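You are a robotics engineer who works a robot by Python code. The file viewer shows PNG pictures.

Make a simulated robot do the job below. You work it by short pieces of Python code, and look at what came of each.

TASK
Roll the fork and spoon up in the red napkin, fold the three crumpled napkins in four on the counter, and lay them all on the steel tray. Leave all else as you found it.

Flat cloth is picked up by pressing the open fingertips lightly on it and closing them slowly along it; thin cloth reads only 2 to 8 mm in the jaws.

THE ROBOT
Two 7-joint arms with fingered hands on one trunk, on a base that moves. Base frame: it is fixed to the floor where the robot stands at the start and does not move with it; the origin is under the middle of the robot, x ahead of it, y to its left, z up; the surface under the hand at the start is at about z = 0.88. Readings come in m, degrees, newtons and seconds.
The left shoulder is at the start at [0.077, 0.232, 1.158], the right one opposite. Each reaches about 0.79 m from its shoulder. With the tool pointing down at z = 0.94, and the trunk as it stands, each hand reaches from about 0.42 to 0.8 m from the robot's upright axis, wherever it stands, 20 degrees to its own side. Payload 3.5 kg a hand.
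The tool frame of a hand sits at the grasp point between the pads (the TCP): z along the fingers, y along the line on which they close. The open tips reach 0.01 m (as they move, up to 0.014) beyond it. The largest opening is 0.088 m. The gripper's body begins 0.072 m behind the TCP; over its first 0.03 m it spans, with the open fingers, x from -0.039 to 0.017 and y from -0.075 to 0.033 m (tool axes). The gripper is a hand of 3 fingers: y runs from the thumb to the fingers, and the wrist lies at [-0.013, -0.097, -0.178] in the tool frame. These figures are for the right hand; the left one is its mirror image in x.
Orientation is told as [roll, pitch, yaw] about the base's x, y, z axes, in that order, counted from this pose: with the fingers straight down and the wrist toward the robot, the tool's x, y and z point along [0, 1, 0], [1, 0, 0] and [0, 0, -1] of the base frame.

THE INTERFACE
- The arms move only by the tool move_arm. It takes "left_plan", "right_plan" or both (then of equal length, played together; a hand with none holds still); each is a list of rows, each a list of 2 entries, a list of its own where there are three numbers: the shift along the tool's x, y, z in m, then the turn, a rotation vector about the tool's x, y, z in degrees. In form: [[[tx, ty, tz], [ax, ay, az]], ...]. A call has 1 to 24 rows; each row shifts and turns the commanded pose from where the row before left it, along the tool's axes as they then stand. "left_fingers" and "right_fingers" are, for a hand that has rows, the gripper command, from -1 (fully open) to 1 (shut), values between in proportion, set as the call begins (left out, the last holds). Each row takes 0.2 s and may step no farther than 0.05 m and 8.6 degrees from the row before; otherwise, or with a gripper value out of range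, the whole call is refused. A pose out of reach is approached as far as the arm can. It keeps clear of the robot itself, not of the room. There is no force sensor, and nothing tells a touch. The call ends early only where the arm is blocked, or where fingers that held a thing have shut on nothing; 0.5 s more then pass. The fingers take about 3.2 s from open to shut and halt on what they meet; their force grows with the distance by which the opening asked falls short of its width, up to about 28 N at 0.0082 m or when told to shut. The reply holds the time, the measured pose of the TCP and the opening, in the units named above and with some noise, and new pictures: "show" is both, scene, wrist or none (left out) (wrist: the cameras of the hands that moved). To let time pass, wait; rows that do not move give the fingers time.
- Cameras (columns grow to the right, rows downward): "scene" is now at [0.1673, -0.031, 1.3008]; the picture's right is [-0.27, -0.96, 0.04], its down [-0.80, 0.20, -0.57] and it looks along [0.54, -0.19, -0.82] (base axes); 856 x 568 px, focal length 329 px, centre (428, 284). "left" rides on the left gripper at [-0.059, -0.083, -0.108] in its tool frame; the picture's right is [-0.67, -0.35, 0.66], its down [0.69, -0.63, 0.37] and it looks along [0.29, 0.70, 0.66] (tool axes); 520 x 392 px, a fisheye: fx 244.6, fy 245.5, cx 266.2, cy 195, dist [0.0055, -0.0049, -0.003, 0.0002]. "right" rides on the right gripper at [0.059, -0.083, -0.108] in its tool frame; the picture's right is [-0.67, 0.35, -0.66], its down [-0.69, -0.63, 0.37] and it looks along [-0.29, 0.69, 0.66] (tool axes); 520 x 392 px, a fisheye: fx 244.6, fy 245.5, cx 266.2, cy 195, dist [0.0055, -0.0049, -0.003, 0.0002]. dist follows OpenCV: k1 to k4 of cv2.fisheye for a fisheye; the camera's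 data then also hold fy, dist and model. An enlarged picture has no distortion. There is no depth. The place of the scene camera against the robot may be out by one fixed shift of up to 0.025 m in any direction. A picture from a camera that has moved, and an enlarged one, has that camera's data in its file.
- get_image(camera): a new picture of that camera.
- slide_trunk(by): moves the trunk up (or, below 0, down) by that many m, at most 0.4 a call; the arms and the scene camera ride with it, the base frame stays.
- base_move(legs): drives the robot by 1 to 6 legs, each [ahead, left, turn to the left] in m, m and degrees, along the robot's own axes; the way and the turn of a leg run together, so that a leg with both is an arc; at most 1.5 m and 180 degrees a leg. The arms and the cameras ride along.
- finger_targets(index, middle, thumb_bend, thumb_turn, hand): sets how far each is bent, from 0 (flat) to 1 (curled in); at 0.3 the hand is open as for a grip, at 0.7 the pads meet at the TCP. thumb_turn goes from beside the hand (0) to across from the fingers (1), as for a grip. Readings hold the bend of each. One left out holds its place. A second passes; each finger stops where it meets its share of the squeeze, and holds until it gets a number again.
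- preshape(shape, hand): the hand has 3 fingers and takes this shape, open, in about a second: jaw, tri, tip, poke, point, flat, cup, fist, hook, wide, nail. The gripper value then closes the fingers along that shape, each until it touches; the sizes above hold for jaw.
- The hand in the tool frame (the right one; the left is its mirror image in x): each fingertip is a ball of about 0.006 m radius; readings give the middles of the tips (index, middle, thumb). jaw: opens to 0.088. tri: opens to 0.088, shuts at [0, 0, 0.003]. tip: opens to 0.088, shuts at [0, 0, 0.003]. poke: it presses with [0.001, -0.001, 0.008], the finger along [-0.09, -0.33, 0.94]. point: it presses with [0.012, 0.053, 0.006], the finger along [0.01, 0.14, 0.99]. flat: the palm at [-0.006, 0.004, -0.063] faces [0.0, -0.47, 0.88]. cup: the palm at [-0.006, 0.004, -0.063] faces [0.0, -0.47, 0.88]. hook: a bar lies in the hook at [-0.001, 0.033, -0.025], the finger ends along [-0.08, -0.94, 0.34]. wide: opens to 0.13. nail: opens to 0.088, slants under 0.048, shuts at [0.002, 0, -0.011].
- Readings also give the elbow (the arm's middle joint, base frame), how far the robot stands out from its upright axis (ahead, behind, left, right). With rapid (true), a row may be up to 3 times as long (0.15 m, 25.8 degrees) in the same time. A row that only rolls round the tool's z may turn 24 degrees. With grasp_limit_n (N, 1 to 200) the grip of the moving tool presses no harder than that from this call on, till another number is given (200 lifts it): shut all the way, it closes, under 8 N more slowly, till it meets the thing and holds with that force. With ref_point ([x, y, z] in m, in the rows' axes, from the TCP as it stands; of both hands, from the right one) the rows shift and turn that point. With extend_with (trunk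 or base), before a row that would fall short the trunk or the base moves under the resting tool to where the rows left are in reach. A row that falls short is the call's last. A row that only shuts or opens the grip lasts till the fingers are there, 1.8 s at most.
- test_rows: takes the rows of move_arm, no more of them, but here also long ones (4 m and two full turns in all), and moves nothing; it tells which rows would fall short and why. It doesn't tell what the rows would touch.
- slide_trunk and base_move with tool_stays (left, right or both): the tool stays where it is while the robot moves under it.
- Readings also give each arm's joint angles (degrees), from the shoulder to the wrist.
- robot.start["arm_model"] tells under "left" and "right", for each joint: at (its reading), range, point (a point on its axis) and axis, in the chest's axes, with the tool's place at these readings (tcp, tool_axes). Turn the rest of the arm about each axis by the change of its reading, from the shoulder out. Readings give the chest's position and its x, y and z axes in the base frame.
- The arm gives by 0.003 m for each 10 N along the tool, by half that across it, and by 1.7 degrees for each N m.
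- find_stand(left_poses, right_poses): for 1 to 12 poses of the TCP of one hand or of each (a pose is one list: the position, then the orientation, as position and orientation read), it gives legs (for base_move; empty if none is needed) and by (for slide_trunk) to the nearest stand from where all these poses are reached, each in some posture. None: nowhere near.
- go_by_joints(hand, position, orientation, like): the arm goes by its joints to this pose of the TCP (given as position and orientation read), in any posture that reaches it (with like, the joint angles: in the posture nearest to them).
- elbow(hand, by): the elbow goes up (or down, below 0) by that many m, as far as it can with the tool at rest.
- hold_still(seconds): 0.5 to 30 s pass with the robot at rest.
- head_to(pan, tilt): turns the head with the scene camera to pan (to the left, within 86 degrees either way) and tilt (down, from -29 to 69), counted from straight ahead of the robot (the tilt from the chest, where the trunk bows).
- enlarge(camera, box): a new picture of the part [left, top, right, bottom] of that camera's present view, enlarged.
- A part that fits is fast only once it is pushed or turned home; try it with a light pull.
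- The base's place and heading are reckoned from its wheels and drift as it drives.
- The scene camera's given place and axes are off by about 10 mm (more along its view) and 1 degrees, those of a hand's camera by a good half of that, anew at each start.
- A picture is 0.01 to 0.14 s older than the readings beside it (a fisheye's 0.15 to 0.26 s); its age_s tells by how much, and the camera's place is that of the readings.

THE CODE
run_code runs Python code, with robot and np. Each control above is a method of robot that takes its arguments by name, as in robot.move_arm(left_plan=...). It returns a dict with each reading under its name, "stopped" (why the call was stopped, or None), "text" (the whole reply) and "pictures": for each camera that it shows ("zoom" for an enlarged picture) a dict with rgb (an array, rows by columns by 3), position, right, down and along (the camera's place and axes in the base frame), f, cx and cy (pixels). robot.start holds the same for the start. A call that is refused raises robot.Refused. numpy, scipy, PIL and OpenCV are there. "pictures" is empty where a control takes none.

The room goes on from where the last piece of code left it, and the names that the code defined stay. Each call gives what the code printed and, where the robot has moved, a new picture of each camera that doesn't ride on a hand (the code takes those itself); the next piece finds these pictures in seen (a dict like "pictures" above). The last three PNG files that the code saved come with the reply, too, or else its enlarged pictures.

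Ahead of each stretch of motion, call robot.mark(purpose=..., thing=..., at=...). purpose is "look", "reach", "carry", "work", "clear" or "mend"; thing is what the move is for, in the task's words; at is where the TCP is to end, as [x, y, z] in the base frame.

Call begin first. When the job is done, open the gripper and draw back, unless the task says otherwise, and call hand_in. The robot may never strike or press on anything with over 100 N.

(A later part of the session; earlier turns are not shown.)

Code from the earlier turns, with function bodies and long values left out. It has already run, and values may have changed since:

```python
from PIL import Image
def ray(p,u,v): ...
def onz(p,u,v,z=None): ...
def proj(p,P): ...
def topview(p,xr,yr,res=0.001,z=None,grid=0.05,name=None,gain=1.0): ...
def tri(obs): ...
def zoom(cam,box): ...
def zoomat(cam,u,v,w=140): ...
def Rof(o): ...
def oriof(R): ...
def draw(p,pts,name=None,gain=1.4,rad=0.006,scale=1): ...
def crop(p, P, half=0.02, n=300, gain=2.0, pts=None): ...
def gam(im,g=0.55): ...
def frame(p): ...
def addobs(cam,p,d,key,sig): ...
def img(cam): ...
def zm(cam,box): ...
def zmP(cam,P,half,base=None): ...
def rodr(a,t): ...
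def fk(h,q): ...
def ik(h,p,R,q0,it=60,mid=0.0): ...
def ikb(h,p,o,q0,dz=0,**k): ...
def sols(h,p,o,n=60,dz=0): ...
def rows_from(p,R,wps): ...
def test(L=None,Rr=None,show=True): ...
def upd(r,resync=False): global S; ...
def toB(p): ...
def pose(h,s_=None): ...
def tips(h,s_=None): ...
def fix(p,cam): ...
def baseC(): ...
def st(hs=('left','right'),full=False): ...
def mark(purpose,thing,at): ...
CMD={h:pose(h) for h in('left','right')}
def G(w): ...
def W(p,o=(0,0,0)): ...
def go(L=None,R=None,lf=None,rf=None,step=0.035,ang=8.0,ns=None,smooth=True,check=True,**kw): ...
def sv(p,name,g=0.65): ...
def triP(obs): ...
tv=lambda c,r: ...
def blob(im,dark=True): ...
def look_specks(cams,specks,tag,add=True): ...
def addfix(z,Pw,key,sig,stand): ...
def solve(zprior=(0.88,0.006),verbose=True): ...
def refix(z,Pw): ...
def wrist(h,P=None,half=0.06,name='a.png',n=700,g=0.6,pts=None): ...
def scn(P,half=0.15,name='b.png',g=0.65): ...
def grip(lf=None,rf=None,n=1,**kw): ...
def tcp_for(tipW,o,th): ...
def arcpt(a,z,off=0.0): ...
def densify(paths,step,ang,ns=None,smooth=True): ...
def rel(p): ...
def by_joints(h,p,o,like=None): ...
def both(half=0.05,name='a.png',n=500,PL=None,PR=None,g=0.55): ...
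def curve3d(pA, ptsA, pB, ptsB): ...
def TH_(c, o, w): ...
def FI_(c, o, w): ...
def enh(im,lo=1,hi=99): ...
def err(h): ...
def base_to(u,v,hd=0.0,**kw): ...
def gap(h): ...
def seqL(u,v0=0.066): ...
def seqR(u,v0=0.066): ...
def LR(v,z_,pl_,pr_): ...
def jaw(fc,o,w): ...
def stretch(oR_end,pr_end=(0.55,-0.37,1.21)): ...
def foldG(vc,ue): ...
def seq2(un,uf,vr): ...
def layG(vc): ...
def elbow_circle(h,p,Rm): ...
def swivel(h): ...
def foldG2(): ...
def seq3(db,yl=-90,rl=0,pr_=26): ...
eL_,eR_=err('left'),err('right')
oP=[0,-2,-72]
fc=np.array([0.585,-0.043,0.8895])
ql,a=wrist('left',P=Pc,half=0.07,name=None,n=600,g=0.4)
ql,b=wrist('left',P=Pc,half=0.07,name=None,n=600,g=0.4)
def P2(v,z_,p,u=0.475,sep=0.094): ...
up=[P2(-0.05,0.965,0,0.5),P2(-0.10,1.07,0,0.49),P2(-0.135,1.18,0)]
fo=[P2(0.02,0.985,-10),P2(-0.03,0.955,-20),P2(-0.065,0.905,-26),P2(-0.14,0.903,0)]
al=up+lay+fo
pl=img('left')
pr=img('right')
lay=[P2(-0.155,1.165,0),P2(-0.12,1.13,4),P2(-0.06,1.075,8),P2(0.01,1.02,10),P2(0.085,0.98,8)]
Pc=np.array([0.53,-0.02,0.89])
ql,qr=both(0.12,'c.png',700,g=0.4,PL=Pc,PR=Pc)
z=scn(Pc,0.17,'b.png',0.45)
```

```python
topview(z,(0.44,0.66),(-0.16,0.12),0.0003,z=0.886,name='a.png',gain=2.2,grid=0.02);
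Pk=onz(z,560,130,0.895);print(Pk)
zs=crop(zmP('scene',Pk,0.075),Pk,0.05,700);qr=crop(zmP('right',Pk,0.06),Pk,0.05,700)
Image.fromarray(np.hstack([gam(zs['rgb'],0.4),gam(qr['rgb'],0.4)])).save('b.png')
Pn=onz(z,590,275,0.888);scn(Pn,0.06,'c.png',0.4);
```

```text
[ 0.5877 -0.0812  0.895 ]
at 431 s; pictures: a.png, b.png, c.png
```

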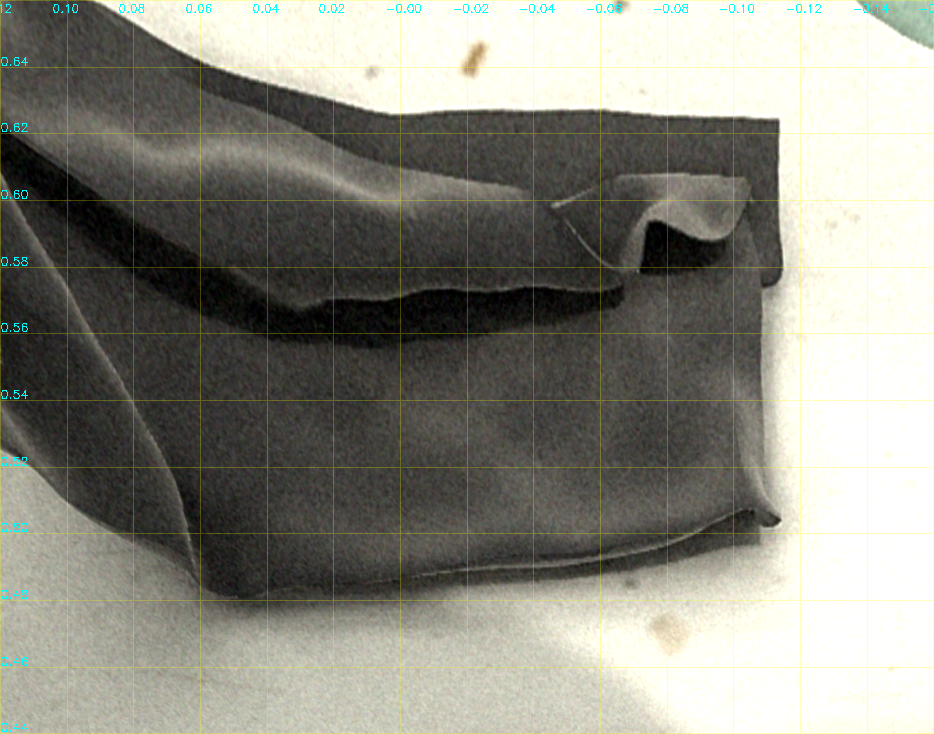

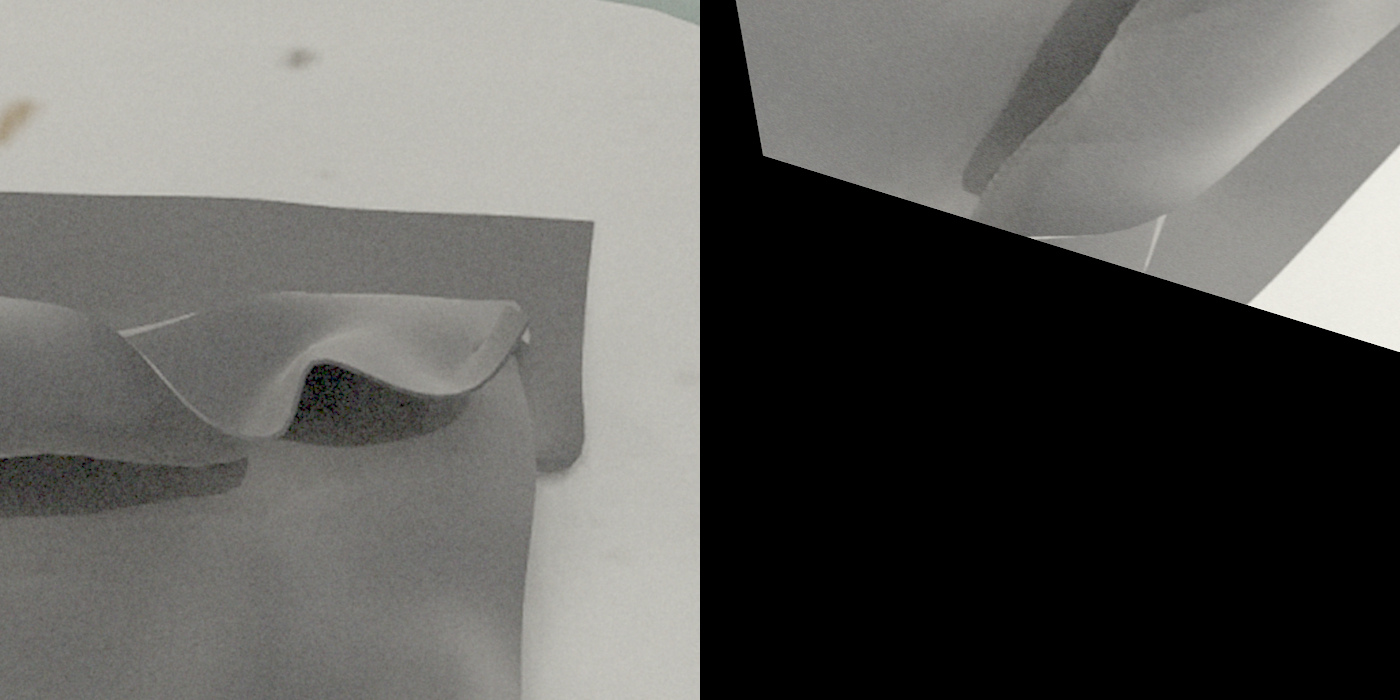

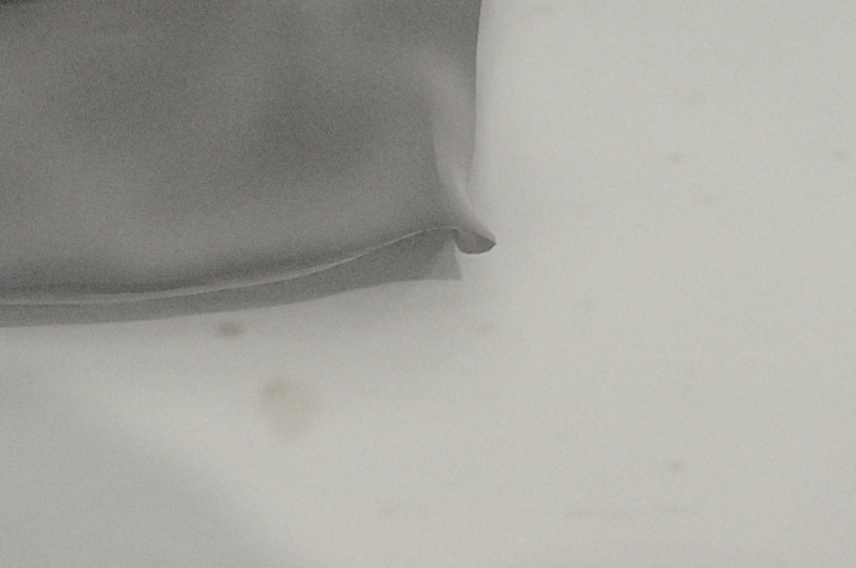

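```python
def LRp(v,z_,pl_,pr_,u=0.478,sep=0.094): return W(np.array([u+sep,v,z_])-eL_,[-4,pl_,-88]),W(np.array([u,v,z_])-eR_,[-6,pr_,90])
for v,pr_ in ((0.15,-5),(0.15,-15),(0.14,-10)):
    s=[LRp(0.12,0.94,-7,0),LRp(v,0.9,-5,pr_)];print(v,pr_,test([a for a,b in s],[b for a,b in s],show=False))
```

```text
0.15 -5 False
0.15 -15 True
0.14 -10 True
at 431 s; pictures: scene
```

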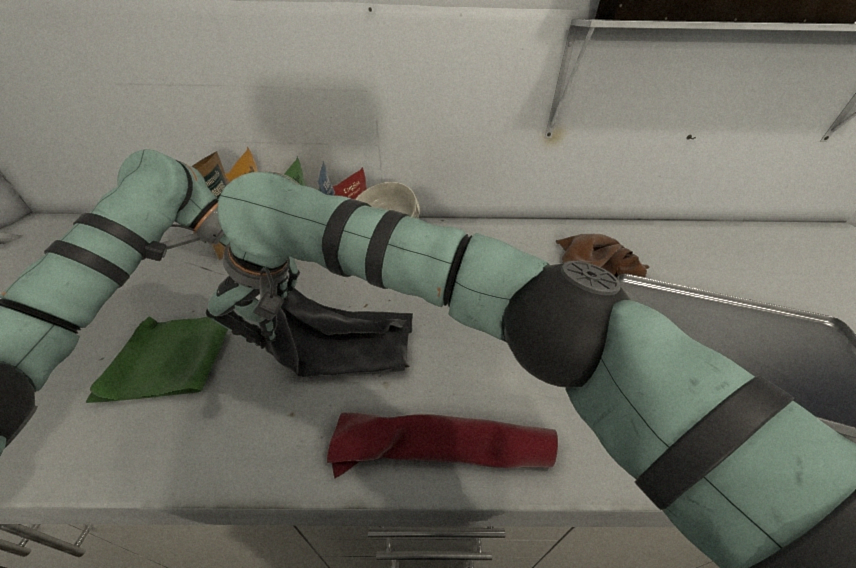

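```python
mark('mend','grey napkin (turn out the hem)',[0.478,0.148,0.9])
oldc={h:CMD[h] for h in CMD}
r=base_to(-0.004,-0.085,tool_stays='both');print(baseC(),r.get('stopped'));st(['left','right'],True)
s=[LRp(0.12,0.94,-7,3,u=0.49),LRp(0.148,0.899,-10,0,u=0.497)]
r=go(L=[a for a,b in s],R=[b for a,b in s],ns=[3,4])
pR=CMD['right'][0].copy()
r=go(R=[W(pR+[0,0.008,0.002],[-6,0,90]),W(pR+[0,0.008,0.05],[-4,0,88]),W([0.49,0.02,0.97],[0,-5,45]),W([0.52,-0.05,0.95],[0,-15,10])],rf=G(0.03),ns=[5,3,4,4])
print(gap('left'))
Pc=np.array([0.55,0.02,0.89])
z=scn(Pc,0.2,'b.png',0.45)
qr,_=wrist('right',P=[0.585,-0.04,0.89],half=0.09,name='c.png',n=800,g=0.4)
ql,_=wrist('left',P=[0.55,0.08,0.89],half=0.12,name='a.png',n=800,g=0.4)
```

```text
(array([-0.001 , -0.0841]), -0.09999999999999964) None
left [0.5677 0.0841 0.9797] [ -3.9  -7.  -87.8] w 0.0 err [0. 0. 0.] bend [0.7, 0.72, 0.7, 1.0] q [66.7, 43.1, -26.5, 70.3, 134.4, -110.5, -18.2] el [0.33 0.29 1.06]
right [0.4751 0.0823 0.9793] [-5.8  8.  89.9] w 0.0 err [0. 0. 0.] bend [0.71, 0.71, 0.67, 1.0] q [96.5, 13.3, -64.0, 71.9, 108.3, -80.5, 7.5] el [ 0.37 -0.26  1.14]
t 432.8 base (array([-0.001 , -0.0841]), -0.09999999999999964) chestz 1.1385
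[12.  10.7]
at 440 s; pictures: scene, b.png, c.png, a.png
```

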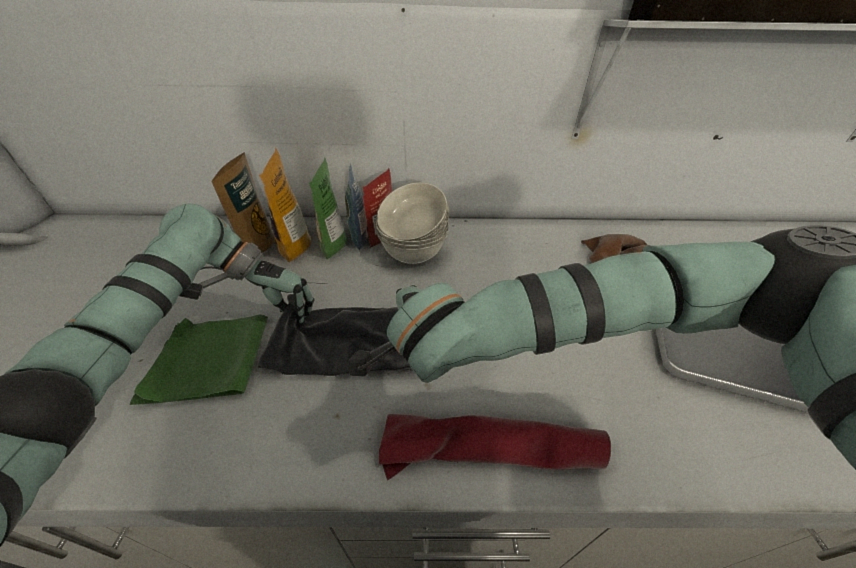

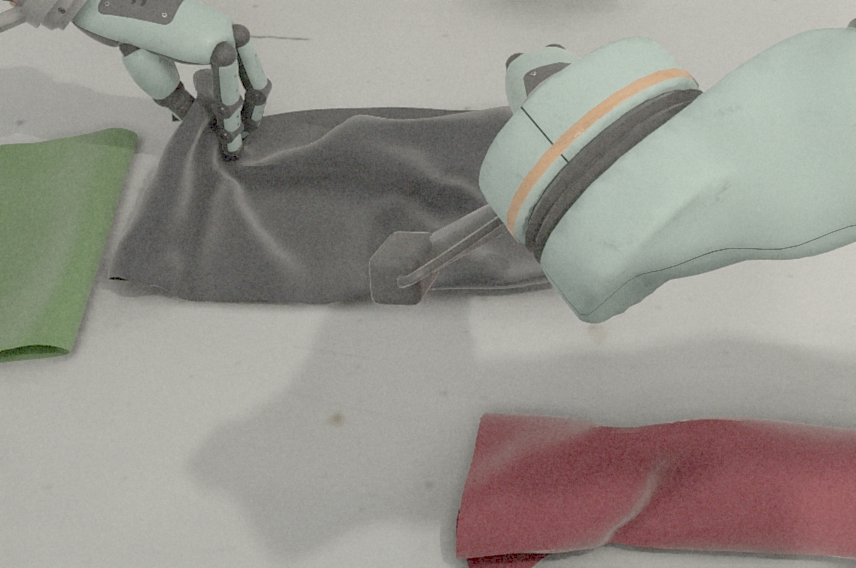

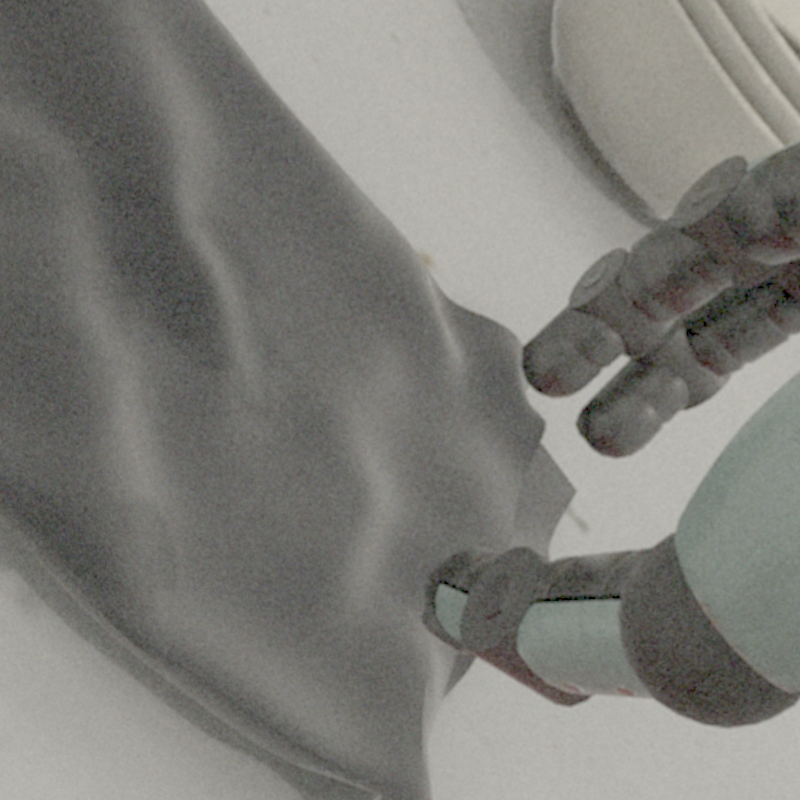

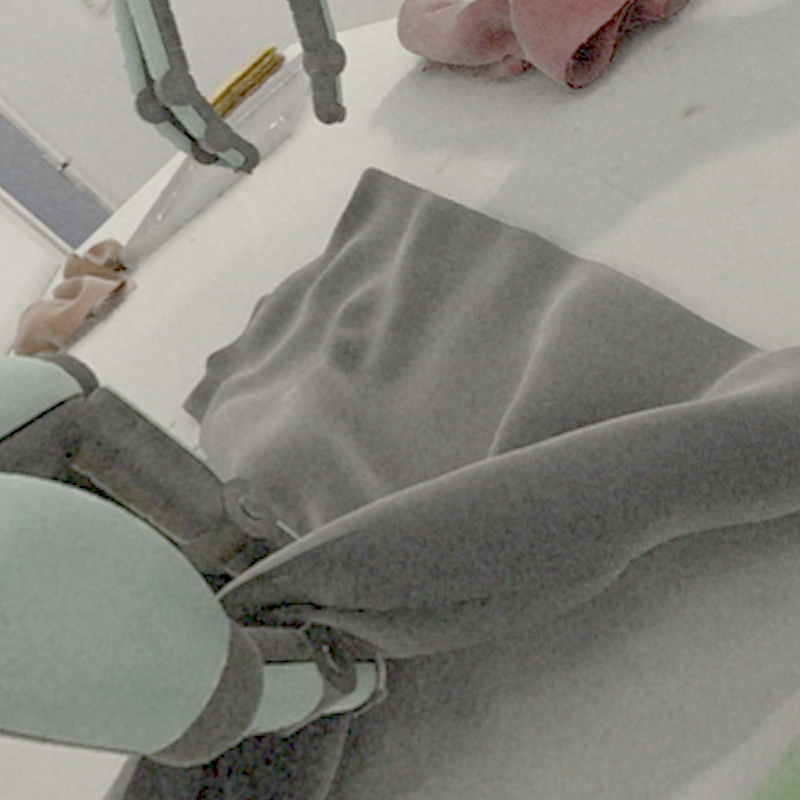

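```python
print([onz(z,*a,0.886)[:2] for a in [(108,279),(130,235),(180,300),(300,303),(72,350),(100,250),(137,140)]])
print('far-right corners',onz(qr,576,490,0.882),onz(qr,545,425,0.887))
mark('reach','grey napkin (near corner)',[0.5,0.16,0.89])
r=go(R=[W([0.495,0.07,0.965],[-3,-5,55]),W([0.497,0.155,0.925],[-3,0,90])],rf=G(0.037),ns=[5,5])
print(tips('right'))
qr,_=wrist('right',P=[0.51,0.16,0.887],half=0.07,name='c.png',n=700,g=0.4)
z=scn([0.55,0.02,0.89],0.2,'b.png',0.45)
```

```text
[array([0.4989, 0.1908]), array([0.5294, 0.1905]), array([0.4861, 0.1464]), array([0.4855, 0.0811]), array([0.4549, 0.1914]), array([0.5184, 0.2033]), array([0.6049, 0.2157])]
far-right corners [ 0.6308 -0.0955  0.882 ] [ 0.6314 -0.0755  0.887 ]
[[0.4921 0.1793 0.9221]
 [0.507  0.1799 0.9224]
 [0.4975 0.1299 0.9233]]
at 443 s; pictures: scene, c.png, b.png
```

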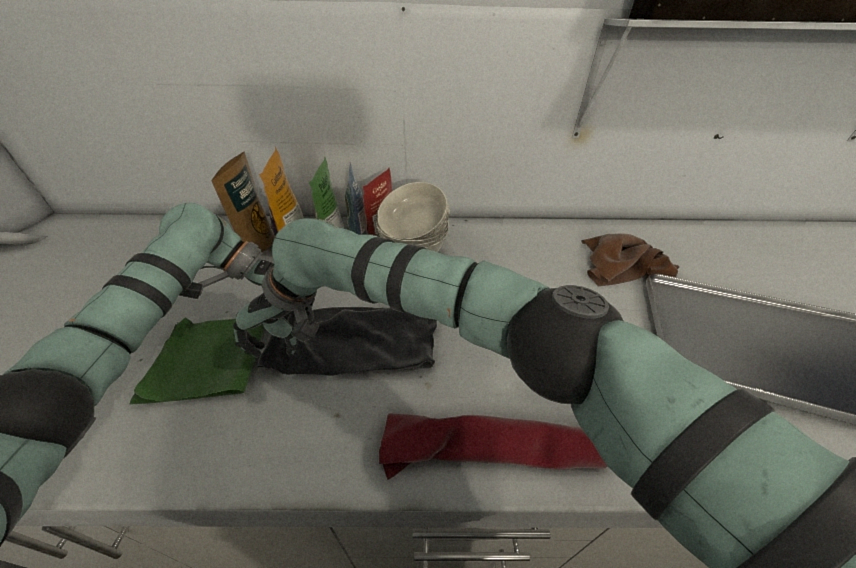

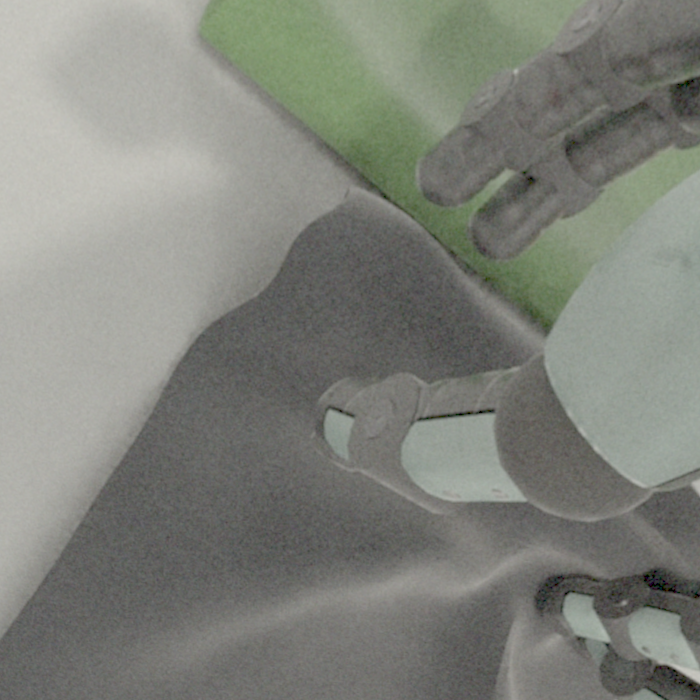

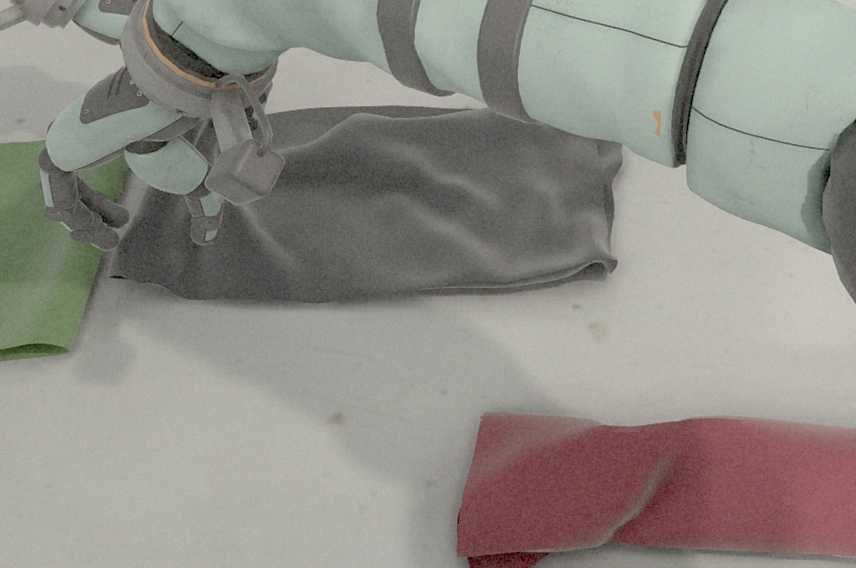

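```python
print(tri([(qr,348,192),(z,108,279)]))
for zz in (0.885,0.895): print([onz(qr,*a,zz)[:2].round(4) for a in [(348,192),(410,215),(470,275),(545,345),(300,232),(200,335)]])
print('green',[onz(qr,*a,0.885)[:2].round(4) for a in [(200,38),(290,115),(375,185),(480,275)]])
print('free end',[onz(z,*a,0.885)[:2].round(4) for a in [(604,279),(617,265),(613,190),(622,148)]])
```

```text
(array([0.49  , 0.1833, 0.8947]), array([0.0018, 0.0018]))
[array([0.493 , 0.1897]), array([0.5088, 0.1983]), array([0.5304, 0.1997]), array([0.5598, 0.2027]), array([0.4884, 0.1733]), array([0.4821, 0.1411])]
[array([0.4884, 0.181 ]), array([0.5031, 0.189 ]), array([0.5232, 0.1903]), array([0.5506, 0.1931]), array([0.4841, 0.1658]), array([0.4782, 0.1358])]
green [array([0.4502, 0.1888]), array([0.4733, 0.1923]), array([0.4976, 0.1966]), array([0.533, 0.202])]
free end [array([ 0.5042, -0.0834]), array([ 0.5139, -0.0907]), array([ 0.5693, -0.0885]), array([ 0.6046, -0.0943])]
at 443 s; pictures: none, as the robot has not moved
```

```python
eL_,eR_=err('left'),err('right');print(eL_,eR_,pose('left')[0])
r=go(R=[W(np.array([0.508,0.1605,0.905])-eR_,[-3,-0.5,90]),W(np.array([0.508,0.1605,0.8885])-eR_,[-2,-0.5,90])],ns=[2,3])
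print(tips('right'),err('right'))
r=go(R=[W(np.array([0.508,0.144,0.889])-eR_,[-2,-1,90])],rf=1,ns=[7],smooth=False,grasp_limit_n=15)
r=grip(rf=1);print(gap('right'))
mark('work','grey napkin (second fold)',[0.595,-0.06,0.905])
def LRq(v,z_,pl_,pr_,uL=0.592,uR=0.507,dv=0): return W(np.array([uL,v+dv,z_])-eL_,[-4,pl_,-88]),W(np.array([uR,v,z_])-eR_,[-6,pr_,90])
s=[LRq(0.125,0.935,-4,0,dv=0.004)]
r=go(L=[a for a,b in s],R=[b for a,b in s],ns=[4])
print(gap('left'),gap('right'))
ql,qr=both(0.09,'c.png',700,g=0.4,PL=[0.55,0.125,0.92],PR=[0.52,0.11,0.92])
z=scn([0.55,0.02,0.89],0.2,'b.png',0.45)
```

```text
[ 0.001  -0.0006  0.0003] [ 0.0003 -0.0004 -0.0002] [0.5914 0.1482 0.8997]
[[0.5027 0.1864 0.8878]
 [0.5176 0.187  0.888 ]
 [0.5084 0.137  0.8888]] [0.0003 0.0008 0.0017]
[13.8 17.6]
[10.8  9.7] [13.3 16.8]
at 448 s; pictures: scene, c.png, b.png
```

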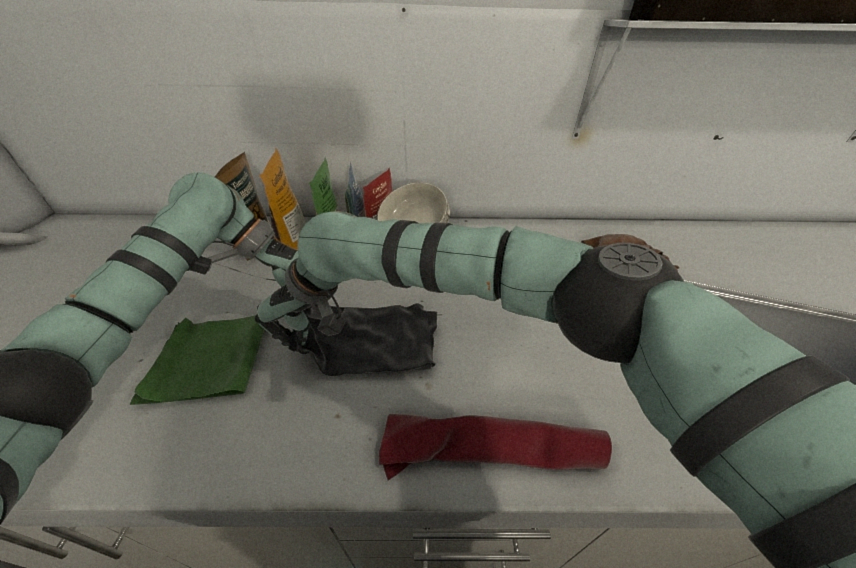

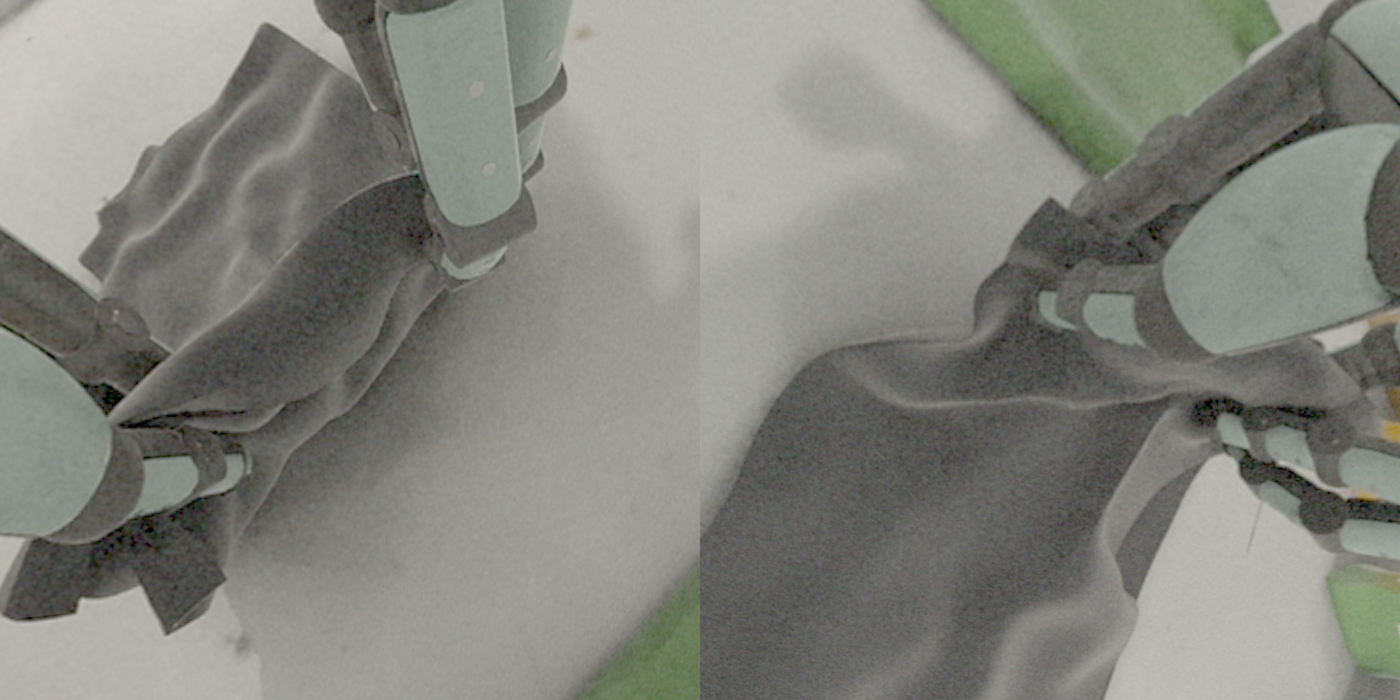

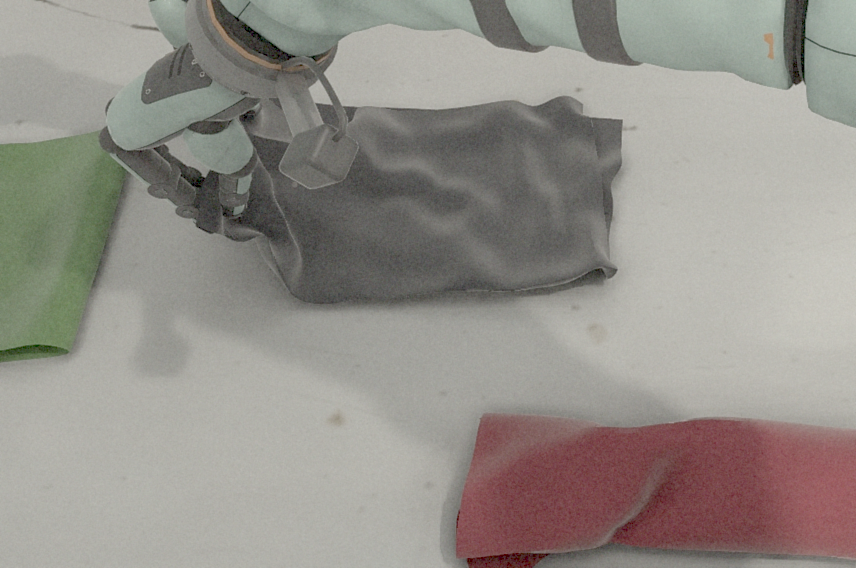

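```python
s=[LRq(0.08,0.968,5,-4),LRq(0.015,0.958,17,-14,0.595,0.51),LRq(-0.046,0.91,27,-22,0.598,0.513)]
sw=[LRq(-0.052,0.906,8,-8,0.598,0.513),LRq(-0.125,0.904,0,0,0.6,0.512)]
print(test([a for a,b in s+sw],[b for a,b in s+sw]))
r=go(L=[a for a,b in s],R=[b for a,b in s],ns=[3,4,4])
print(gap('left'),gap('right'))
ql,qr=both(0.09,'c.png',700,g=0.4,PL=[0.58,-0.04,0.9],PR=[0.52,-0.04,0.9])
z=scn([0.55,-0.02,0.89],0.14,'b.png',0.45)
```

```text
ok
True
[10.3 10.1] [13.3 17.1]
at 452 s; pictures: scene, c.png, b.png
```

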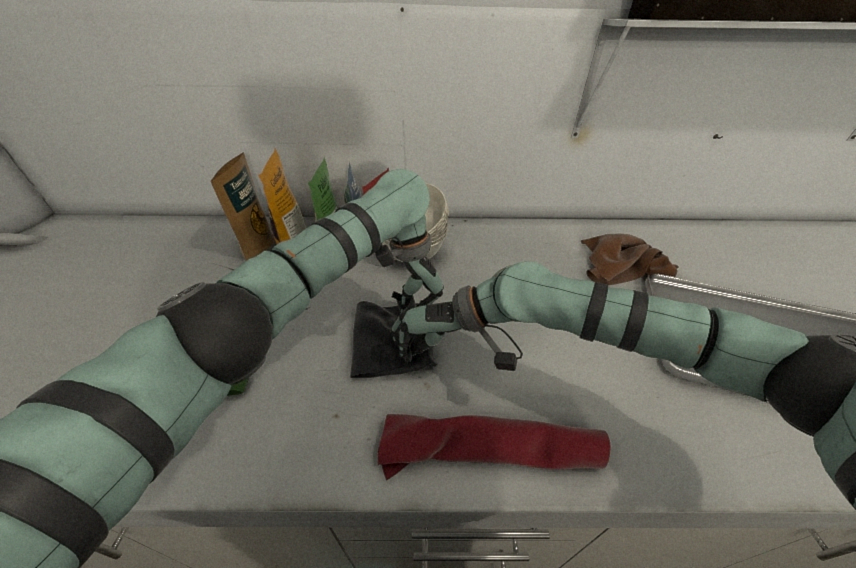

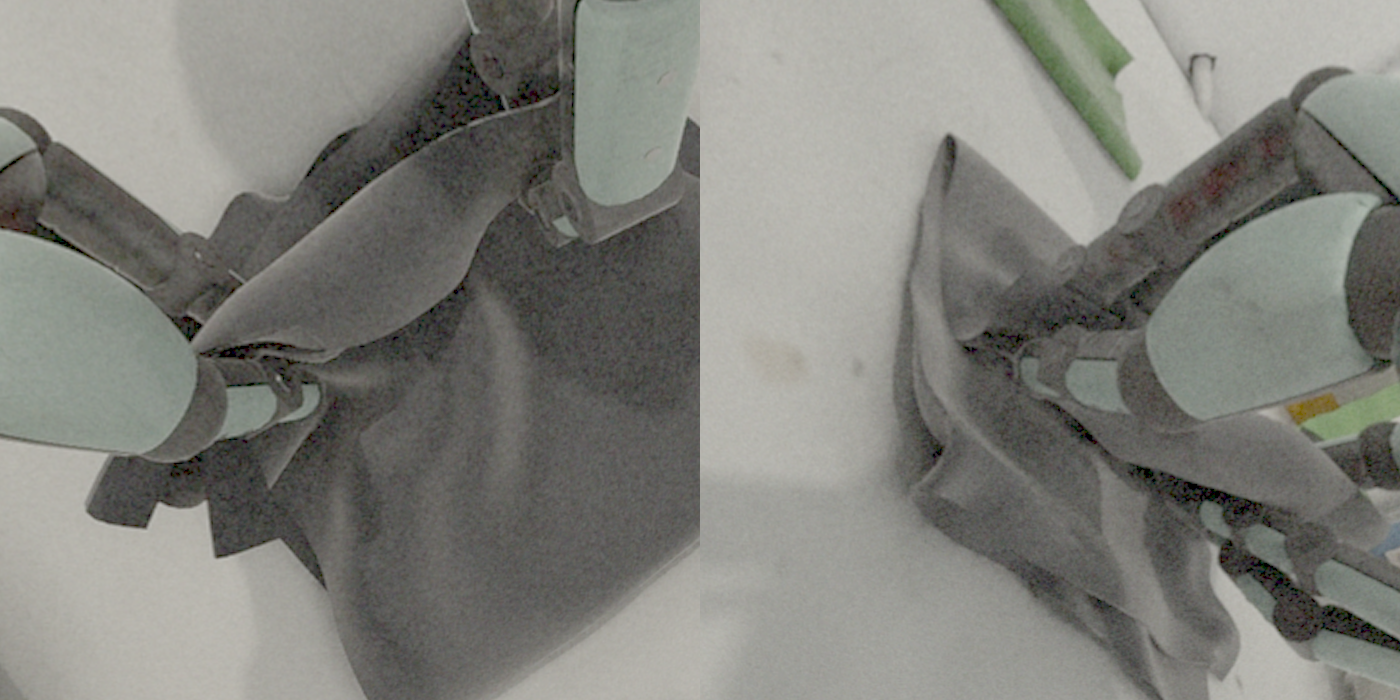

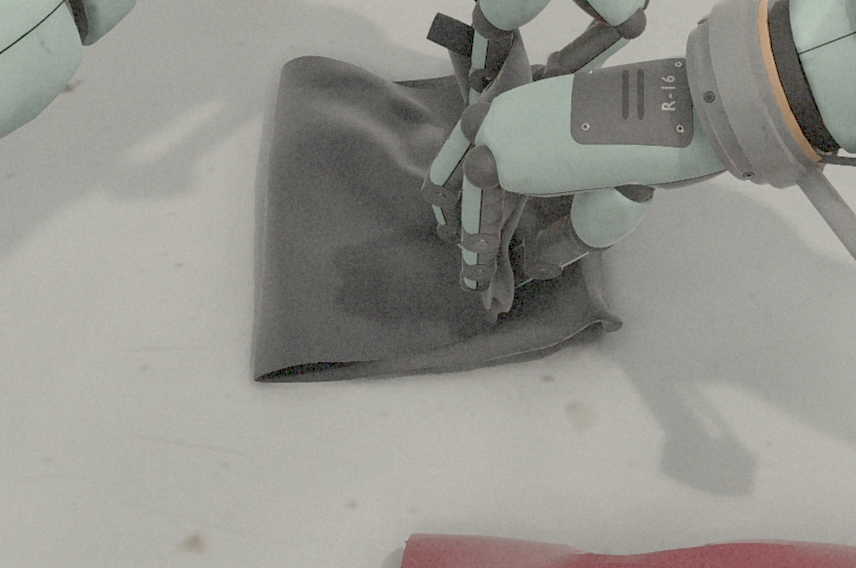

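```python
s=[LRq(-0.05,0.905,8,-8,0.598,0.513)]
r=go(L=[a for a,b in s],R=[b for a,b in s],lf=G(0.03),rf=G(0.03),ns=[6],smooth=False)
print(tips('left'),tips('right'))
ql,qr=both(0.08,'c.png',700,g=0.4,PL=[0.59,-0.045,0.9],PR=[0.53,-0.045,0.9])
z=scn([0.55,-0.02,0.89],0.14,'b.png',0.45)
```

```text
[[ 0.5928 -0.0706  0.8994]
 [ 0.6062 -0.0694  0.8985]
 [ 0.596  -0.0279  0.9067]] [[ 0.508  -0.0287  0.9049]
 [ 0.5218 -0.0289  0.9053]
 [ 0.5129 -0.0709  0.9005]]
at 453 s; pictures: scene, c.png, b.png
```

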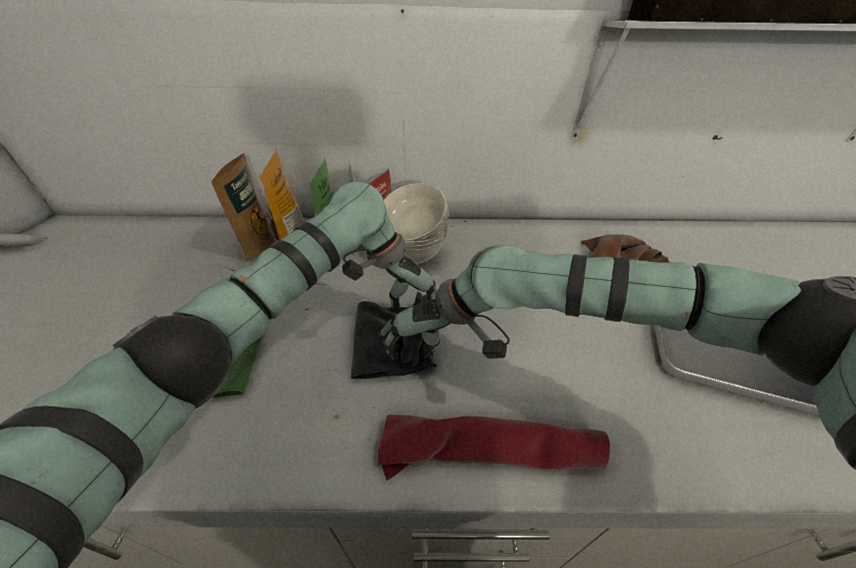

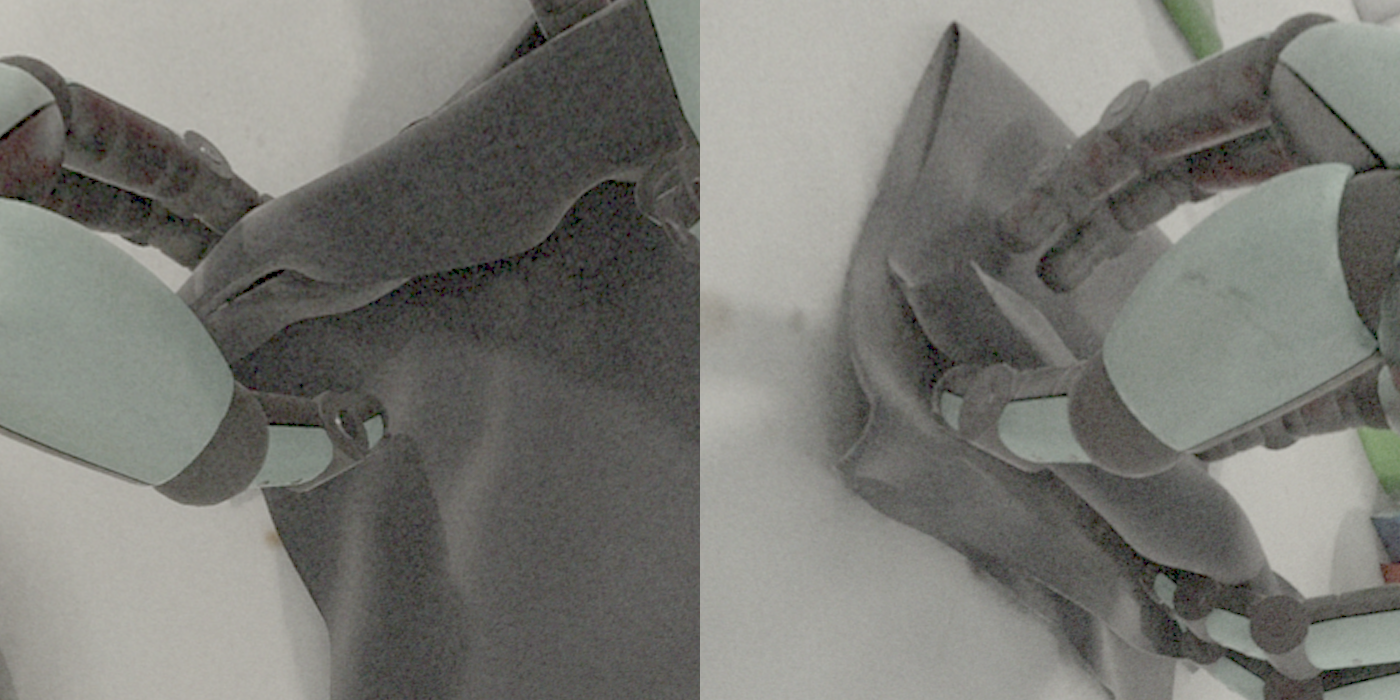

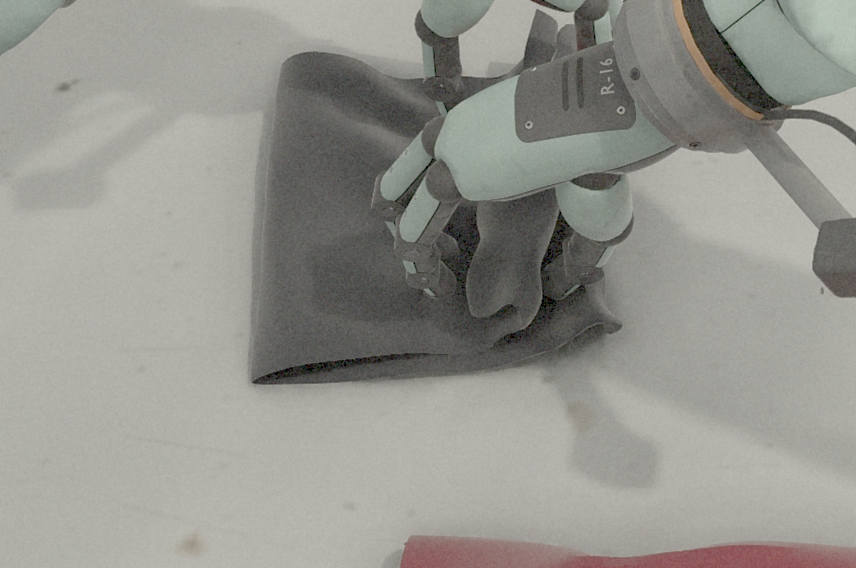

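```python
s=[LRq(-0.053,0.9035,-6,6,0.600,0.514),LRq(-0.09,0.905,-6,6,0.602,0.514),LRq(-0.128,0.907,-6,6,0.602,0.514)]
r=go(L=[a for a,b in s],R=[b for a,b in s],ns=[3,4,4],smooth=False)
print(tips('left'),tips('right'))
ql,qr=both(0.09,'c.png',700,g=0.4,PL=[0.58,-0.06,0.89],PR=[0.54,-0.06,0.89])
z=scn([0.55,-0.02,0.89],0.14,'b.png',0.45)
```

```text
[[ 0.5966 -0.1503  0.9063]
 [ 0.61   -0.1493  0.9053]
 [ 0.5998 -0.107   0.903 ]] [[ 0.5084 -0.1074  0.9012]
 [ 0.5222 -0.1075  0.9017]
 [ 0.5134 -0.1494  0.9074]]
at 456 s; pictures: scene, c.png, b.png
```

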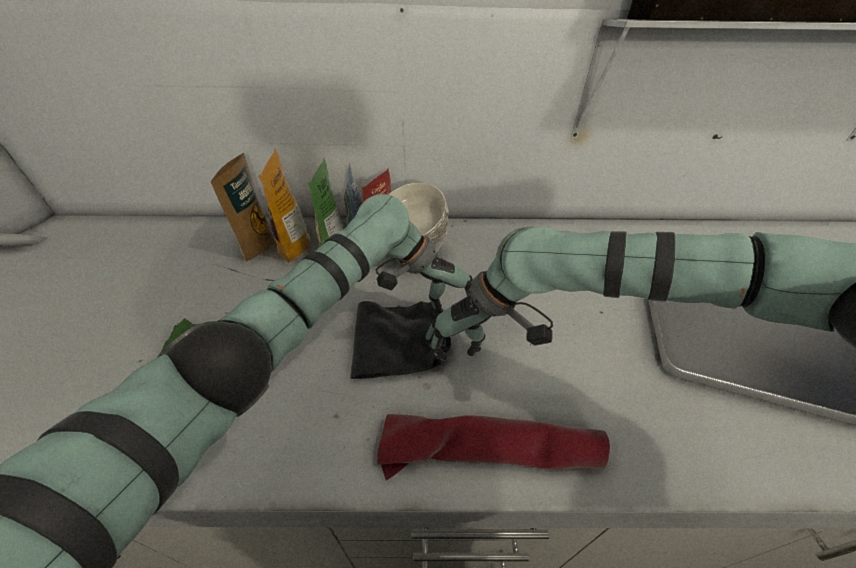

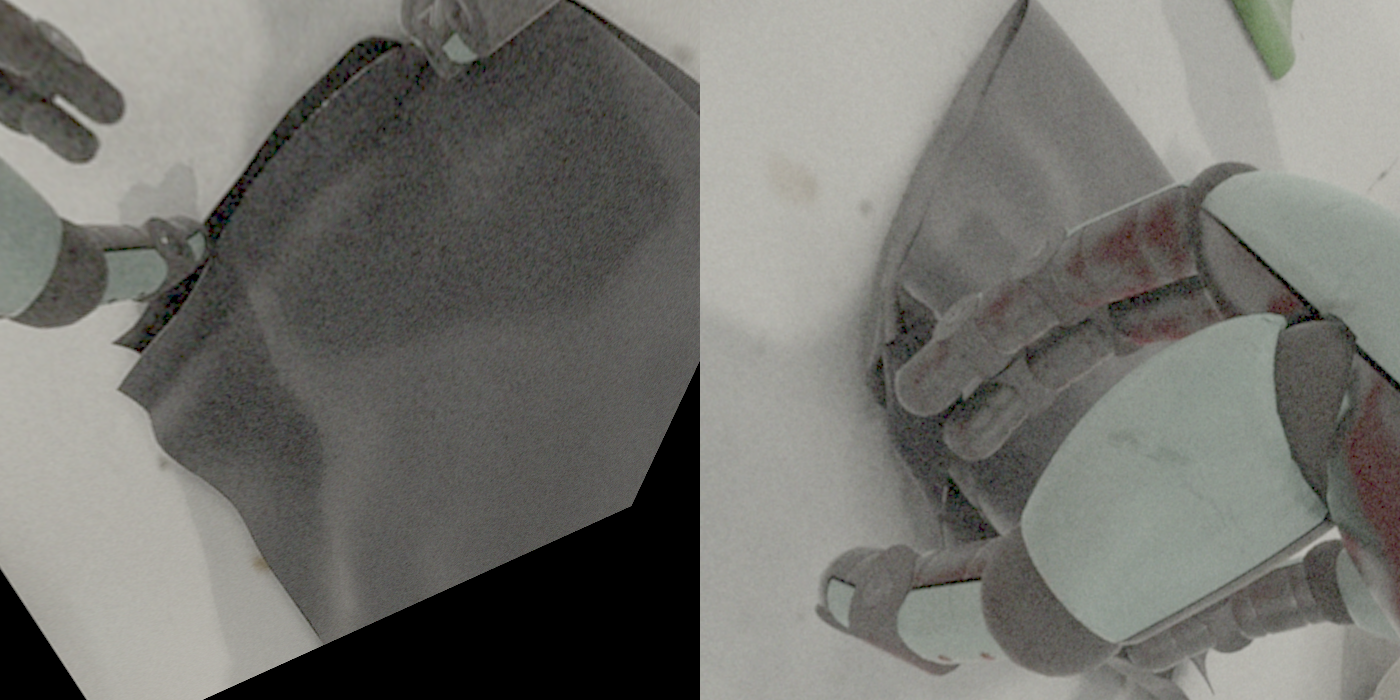

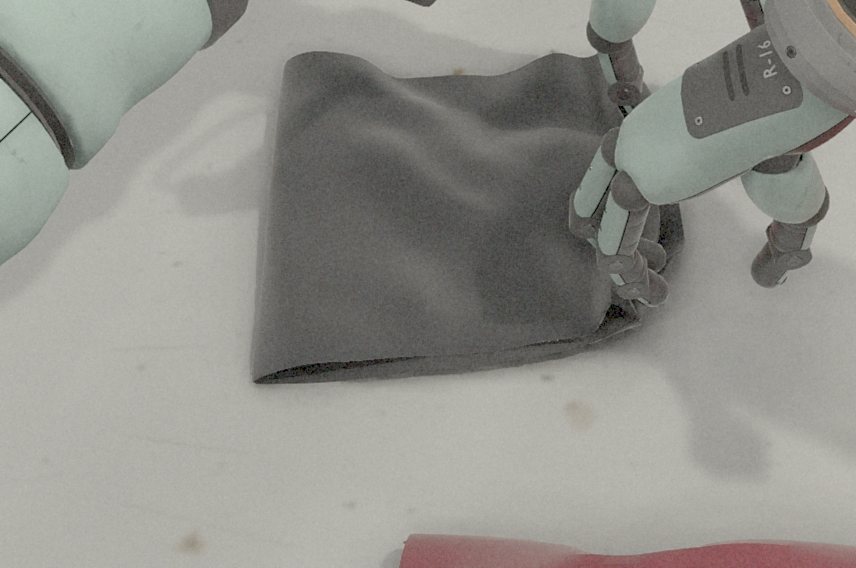

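```python
mark('clear','grey napkin',[0.53,0.1,1.06])
L=[W([0.602,-0.148,0.912],[-4,-6,-88]),W([0.60,-0.14,0.98],[-2,-6,-70]),W([0.53,0.13,1.07],[0,-10,-20])]
R=[W([0.514,-0.15,0.912],[-6,6,90]),W([0.51,-0.22,0.98],[-3,0,70]),W([0.53,-0.33,1.07],[0,-10,20])]
r=go(L=L,R=R,ns=[2,3,7])
z=scn([0.56,-0.02,0.89],0.14,'b.png',0.45)
topview(z,(0.44,0.68),(-0.16,0.10),0.0004,z=0.888,name='c.png',gain=2.2);
pl=img('left');pr=img('right')
Image.fromarray(gam(np.hstack([pl['rgb'],pr['rgb']]),0.5)).resize((1560,588),Image.LANCZOS).save('a.png')
```

```text
at 460 s; pictures: scene, b.png, c.png, a.png
```

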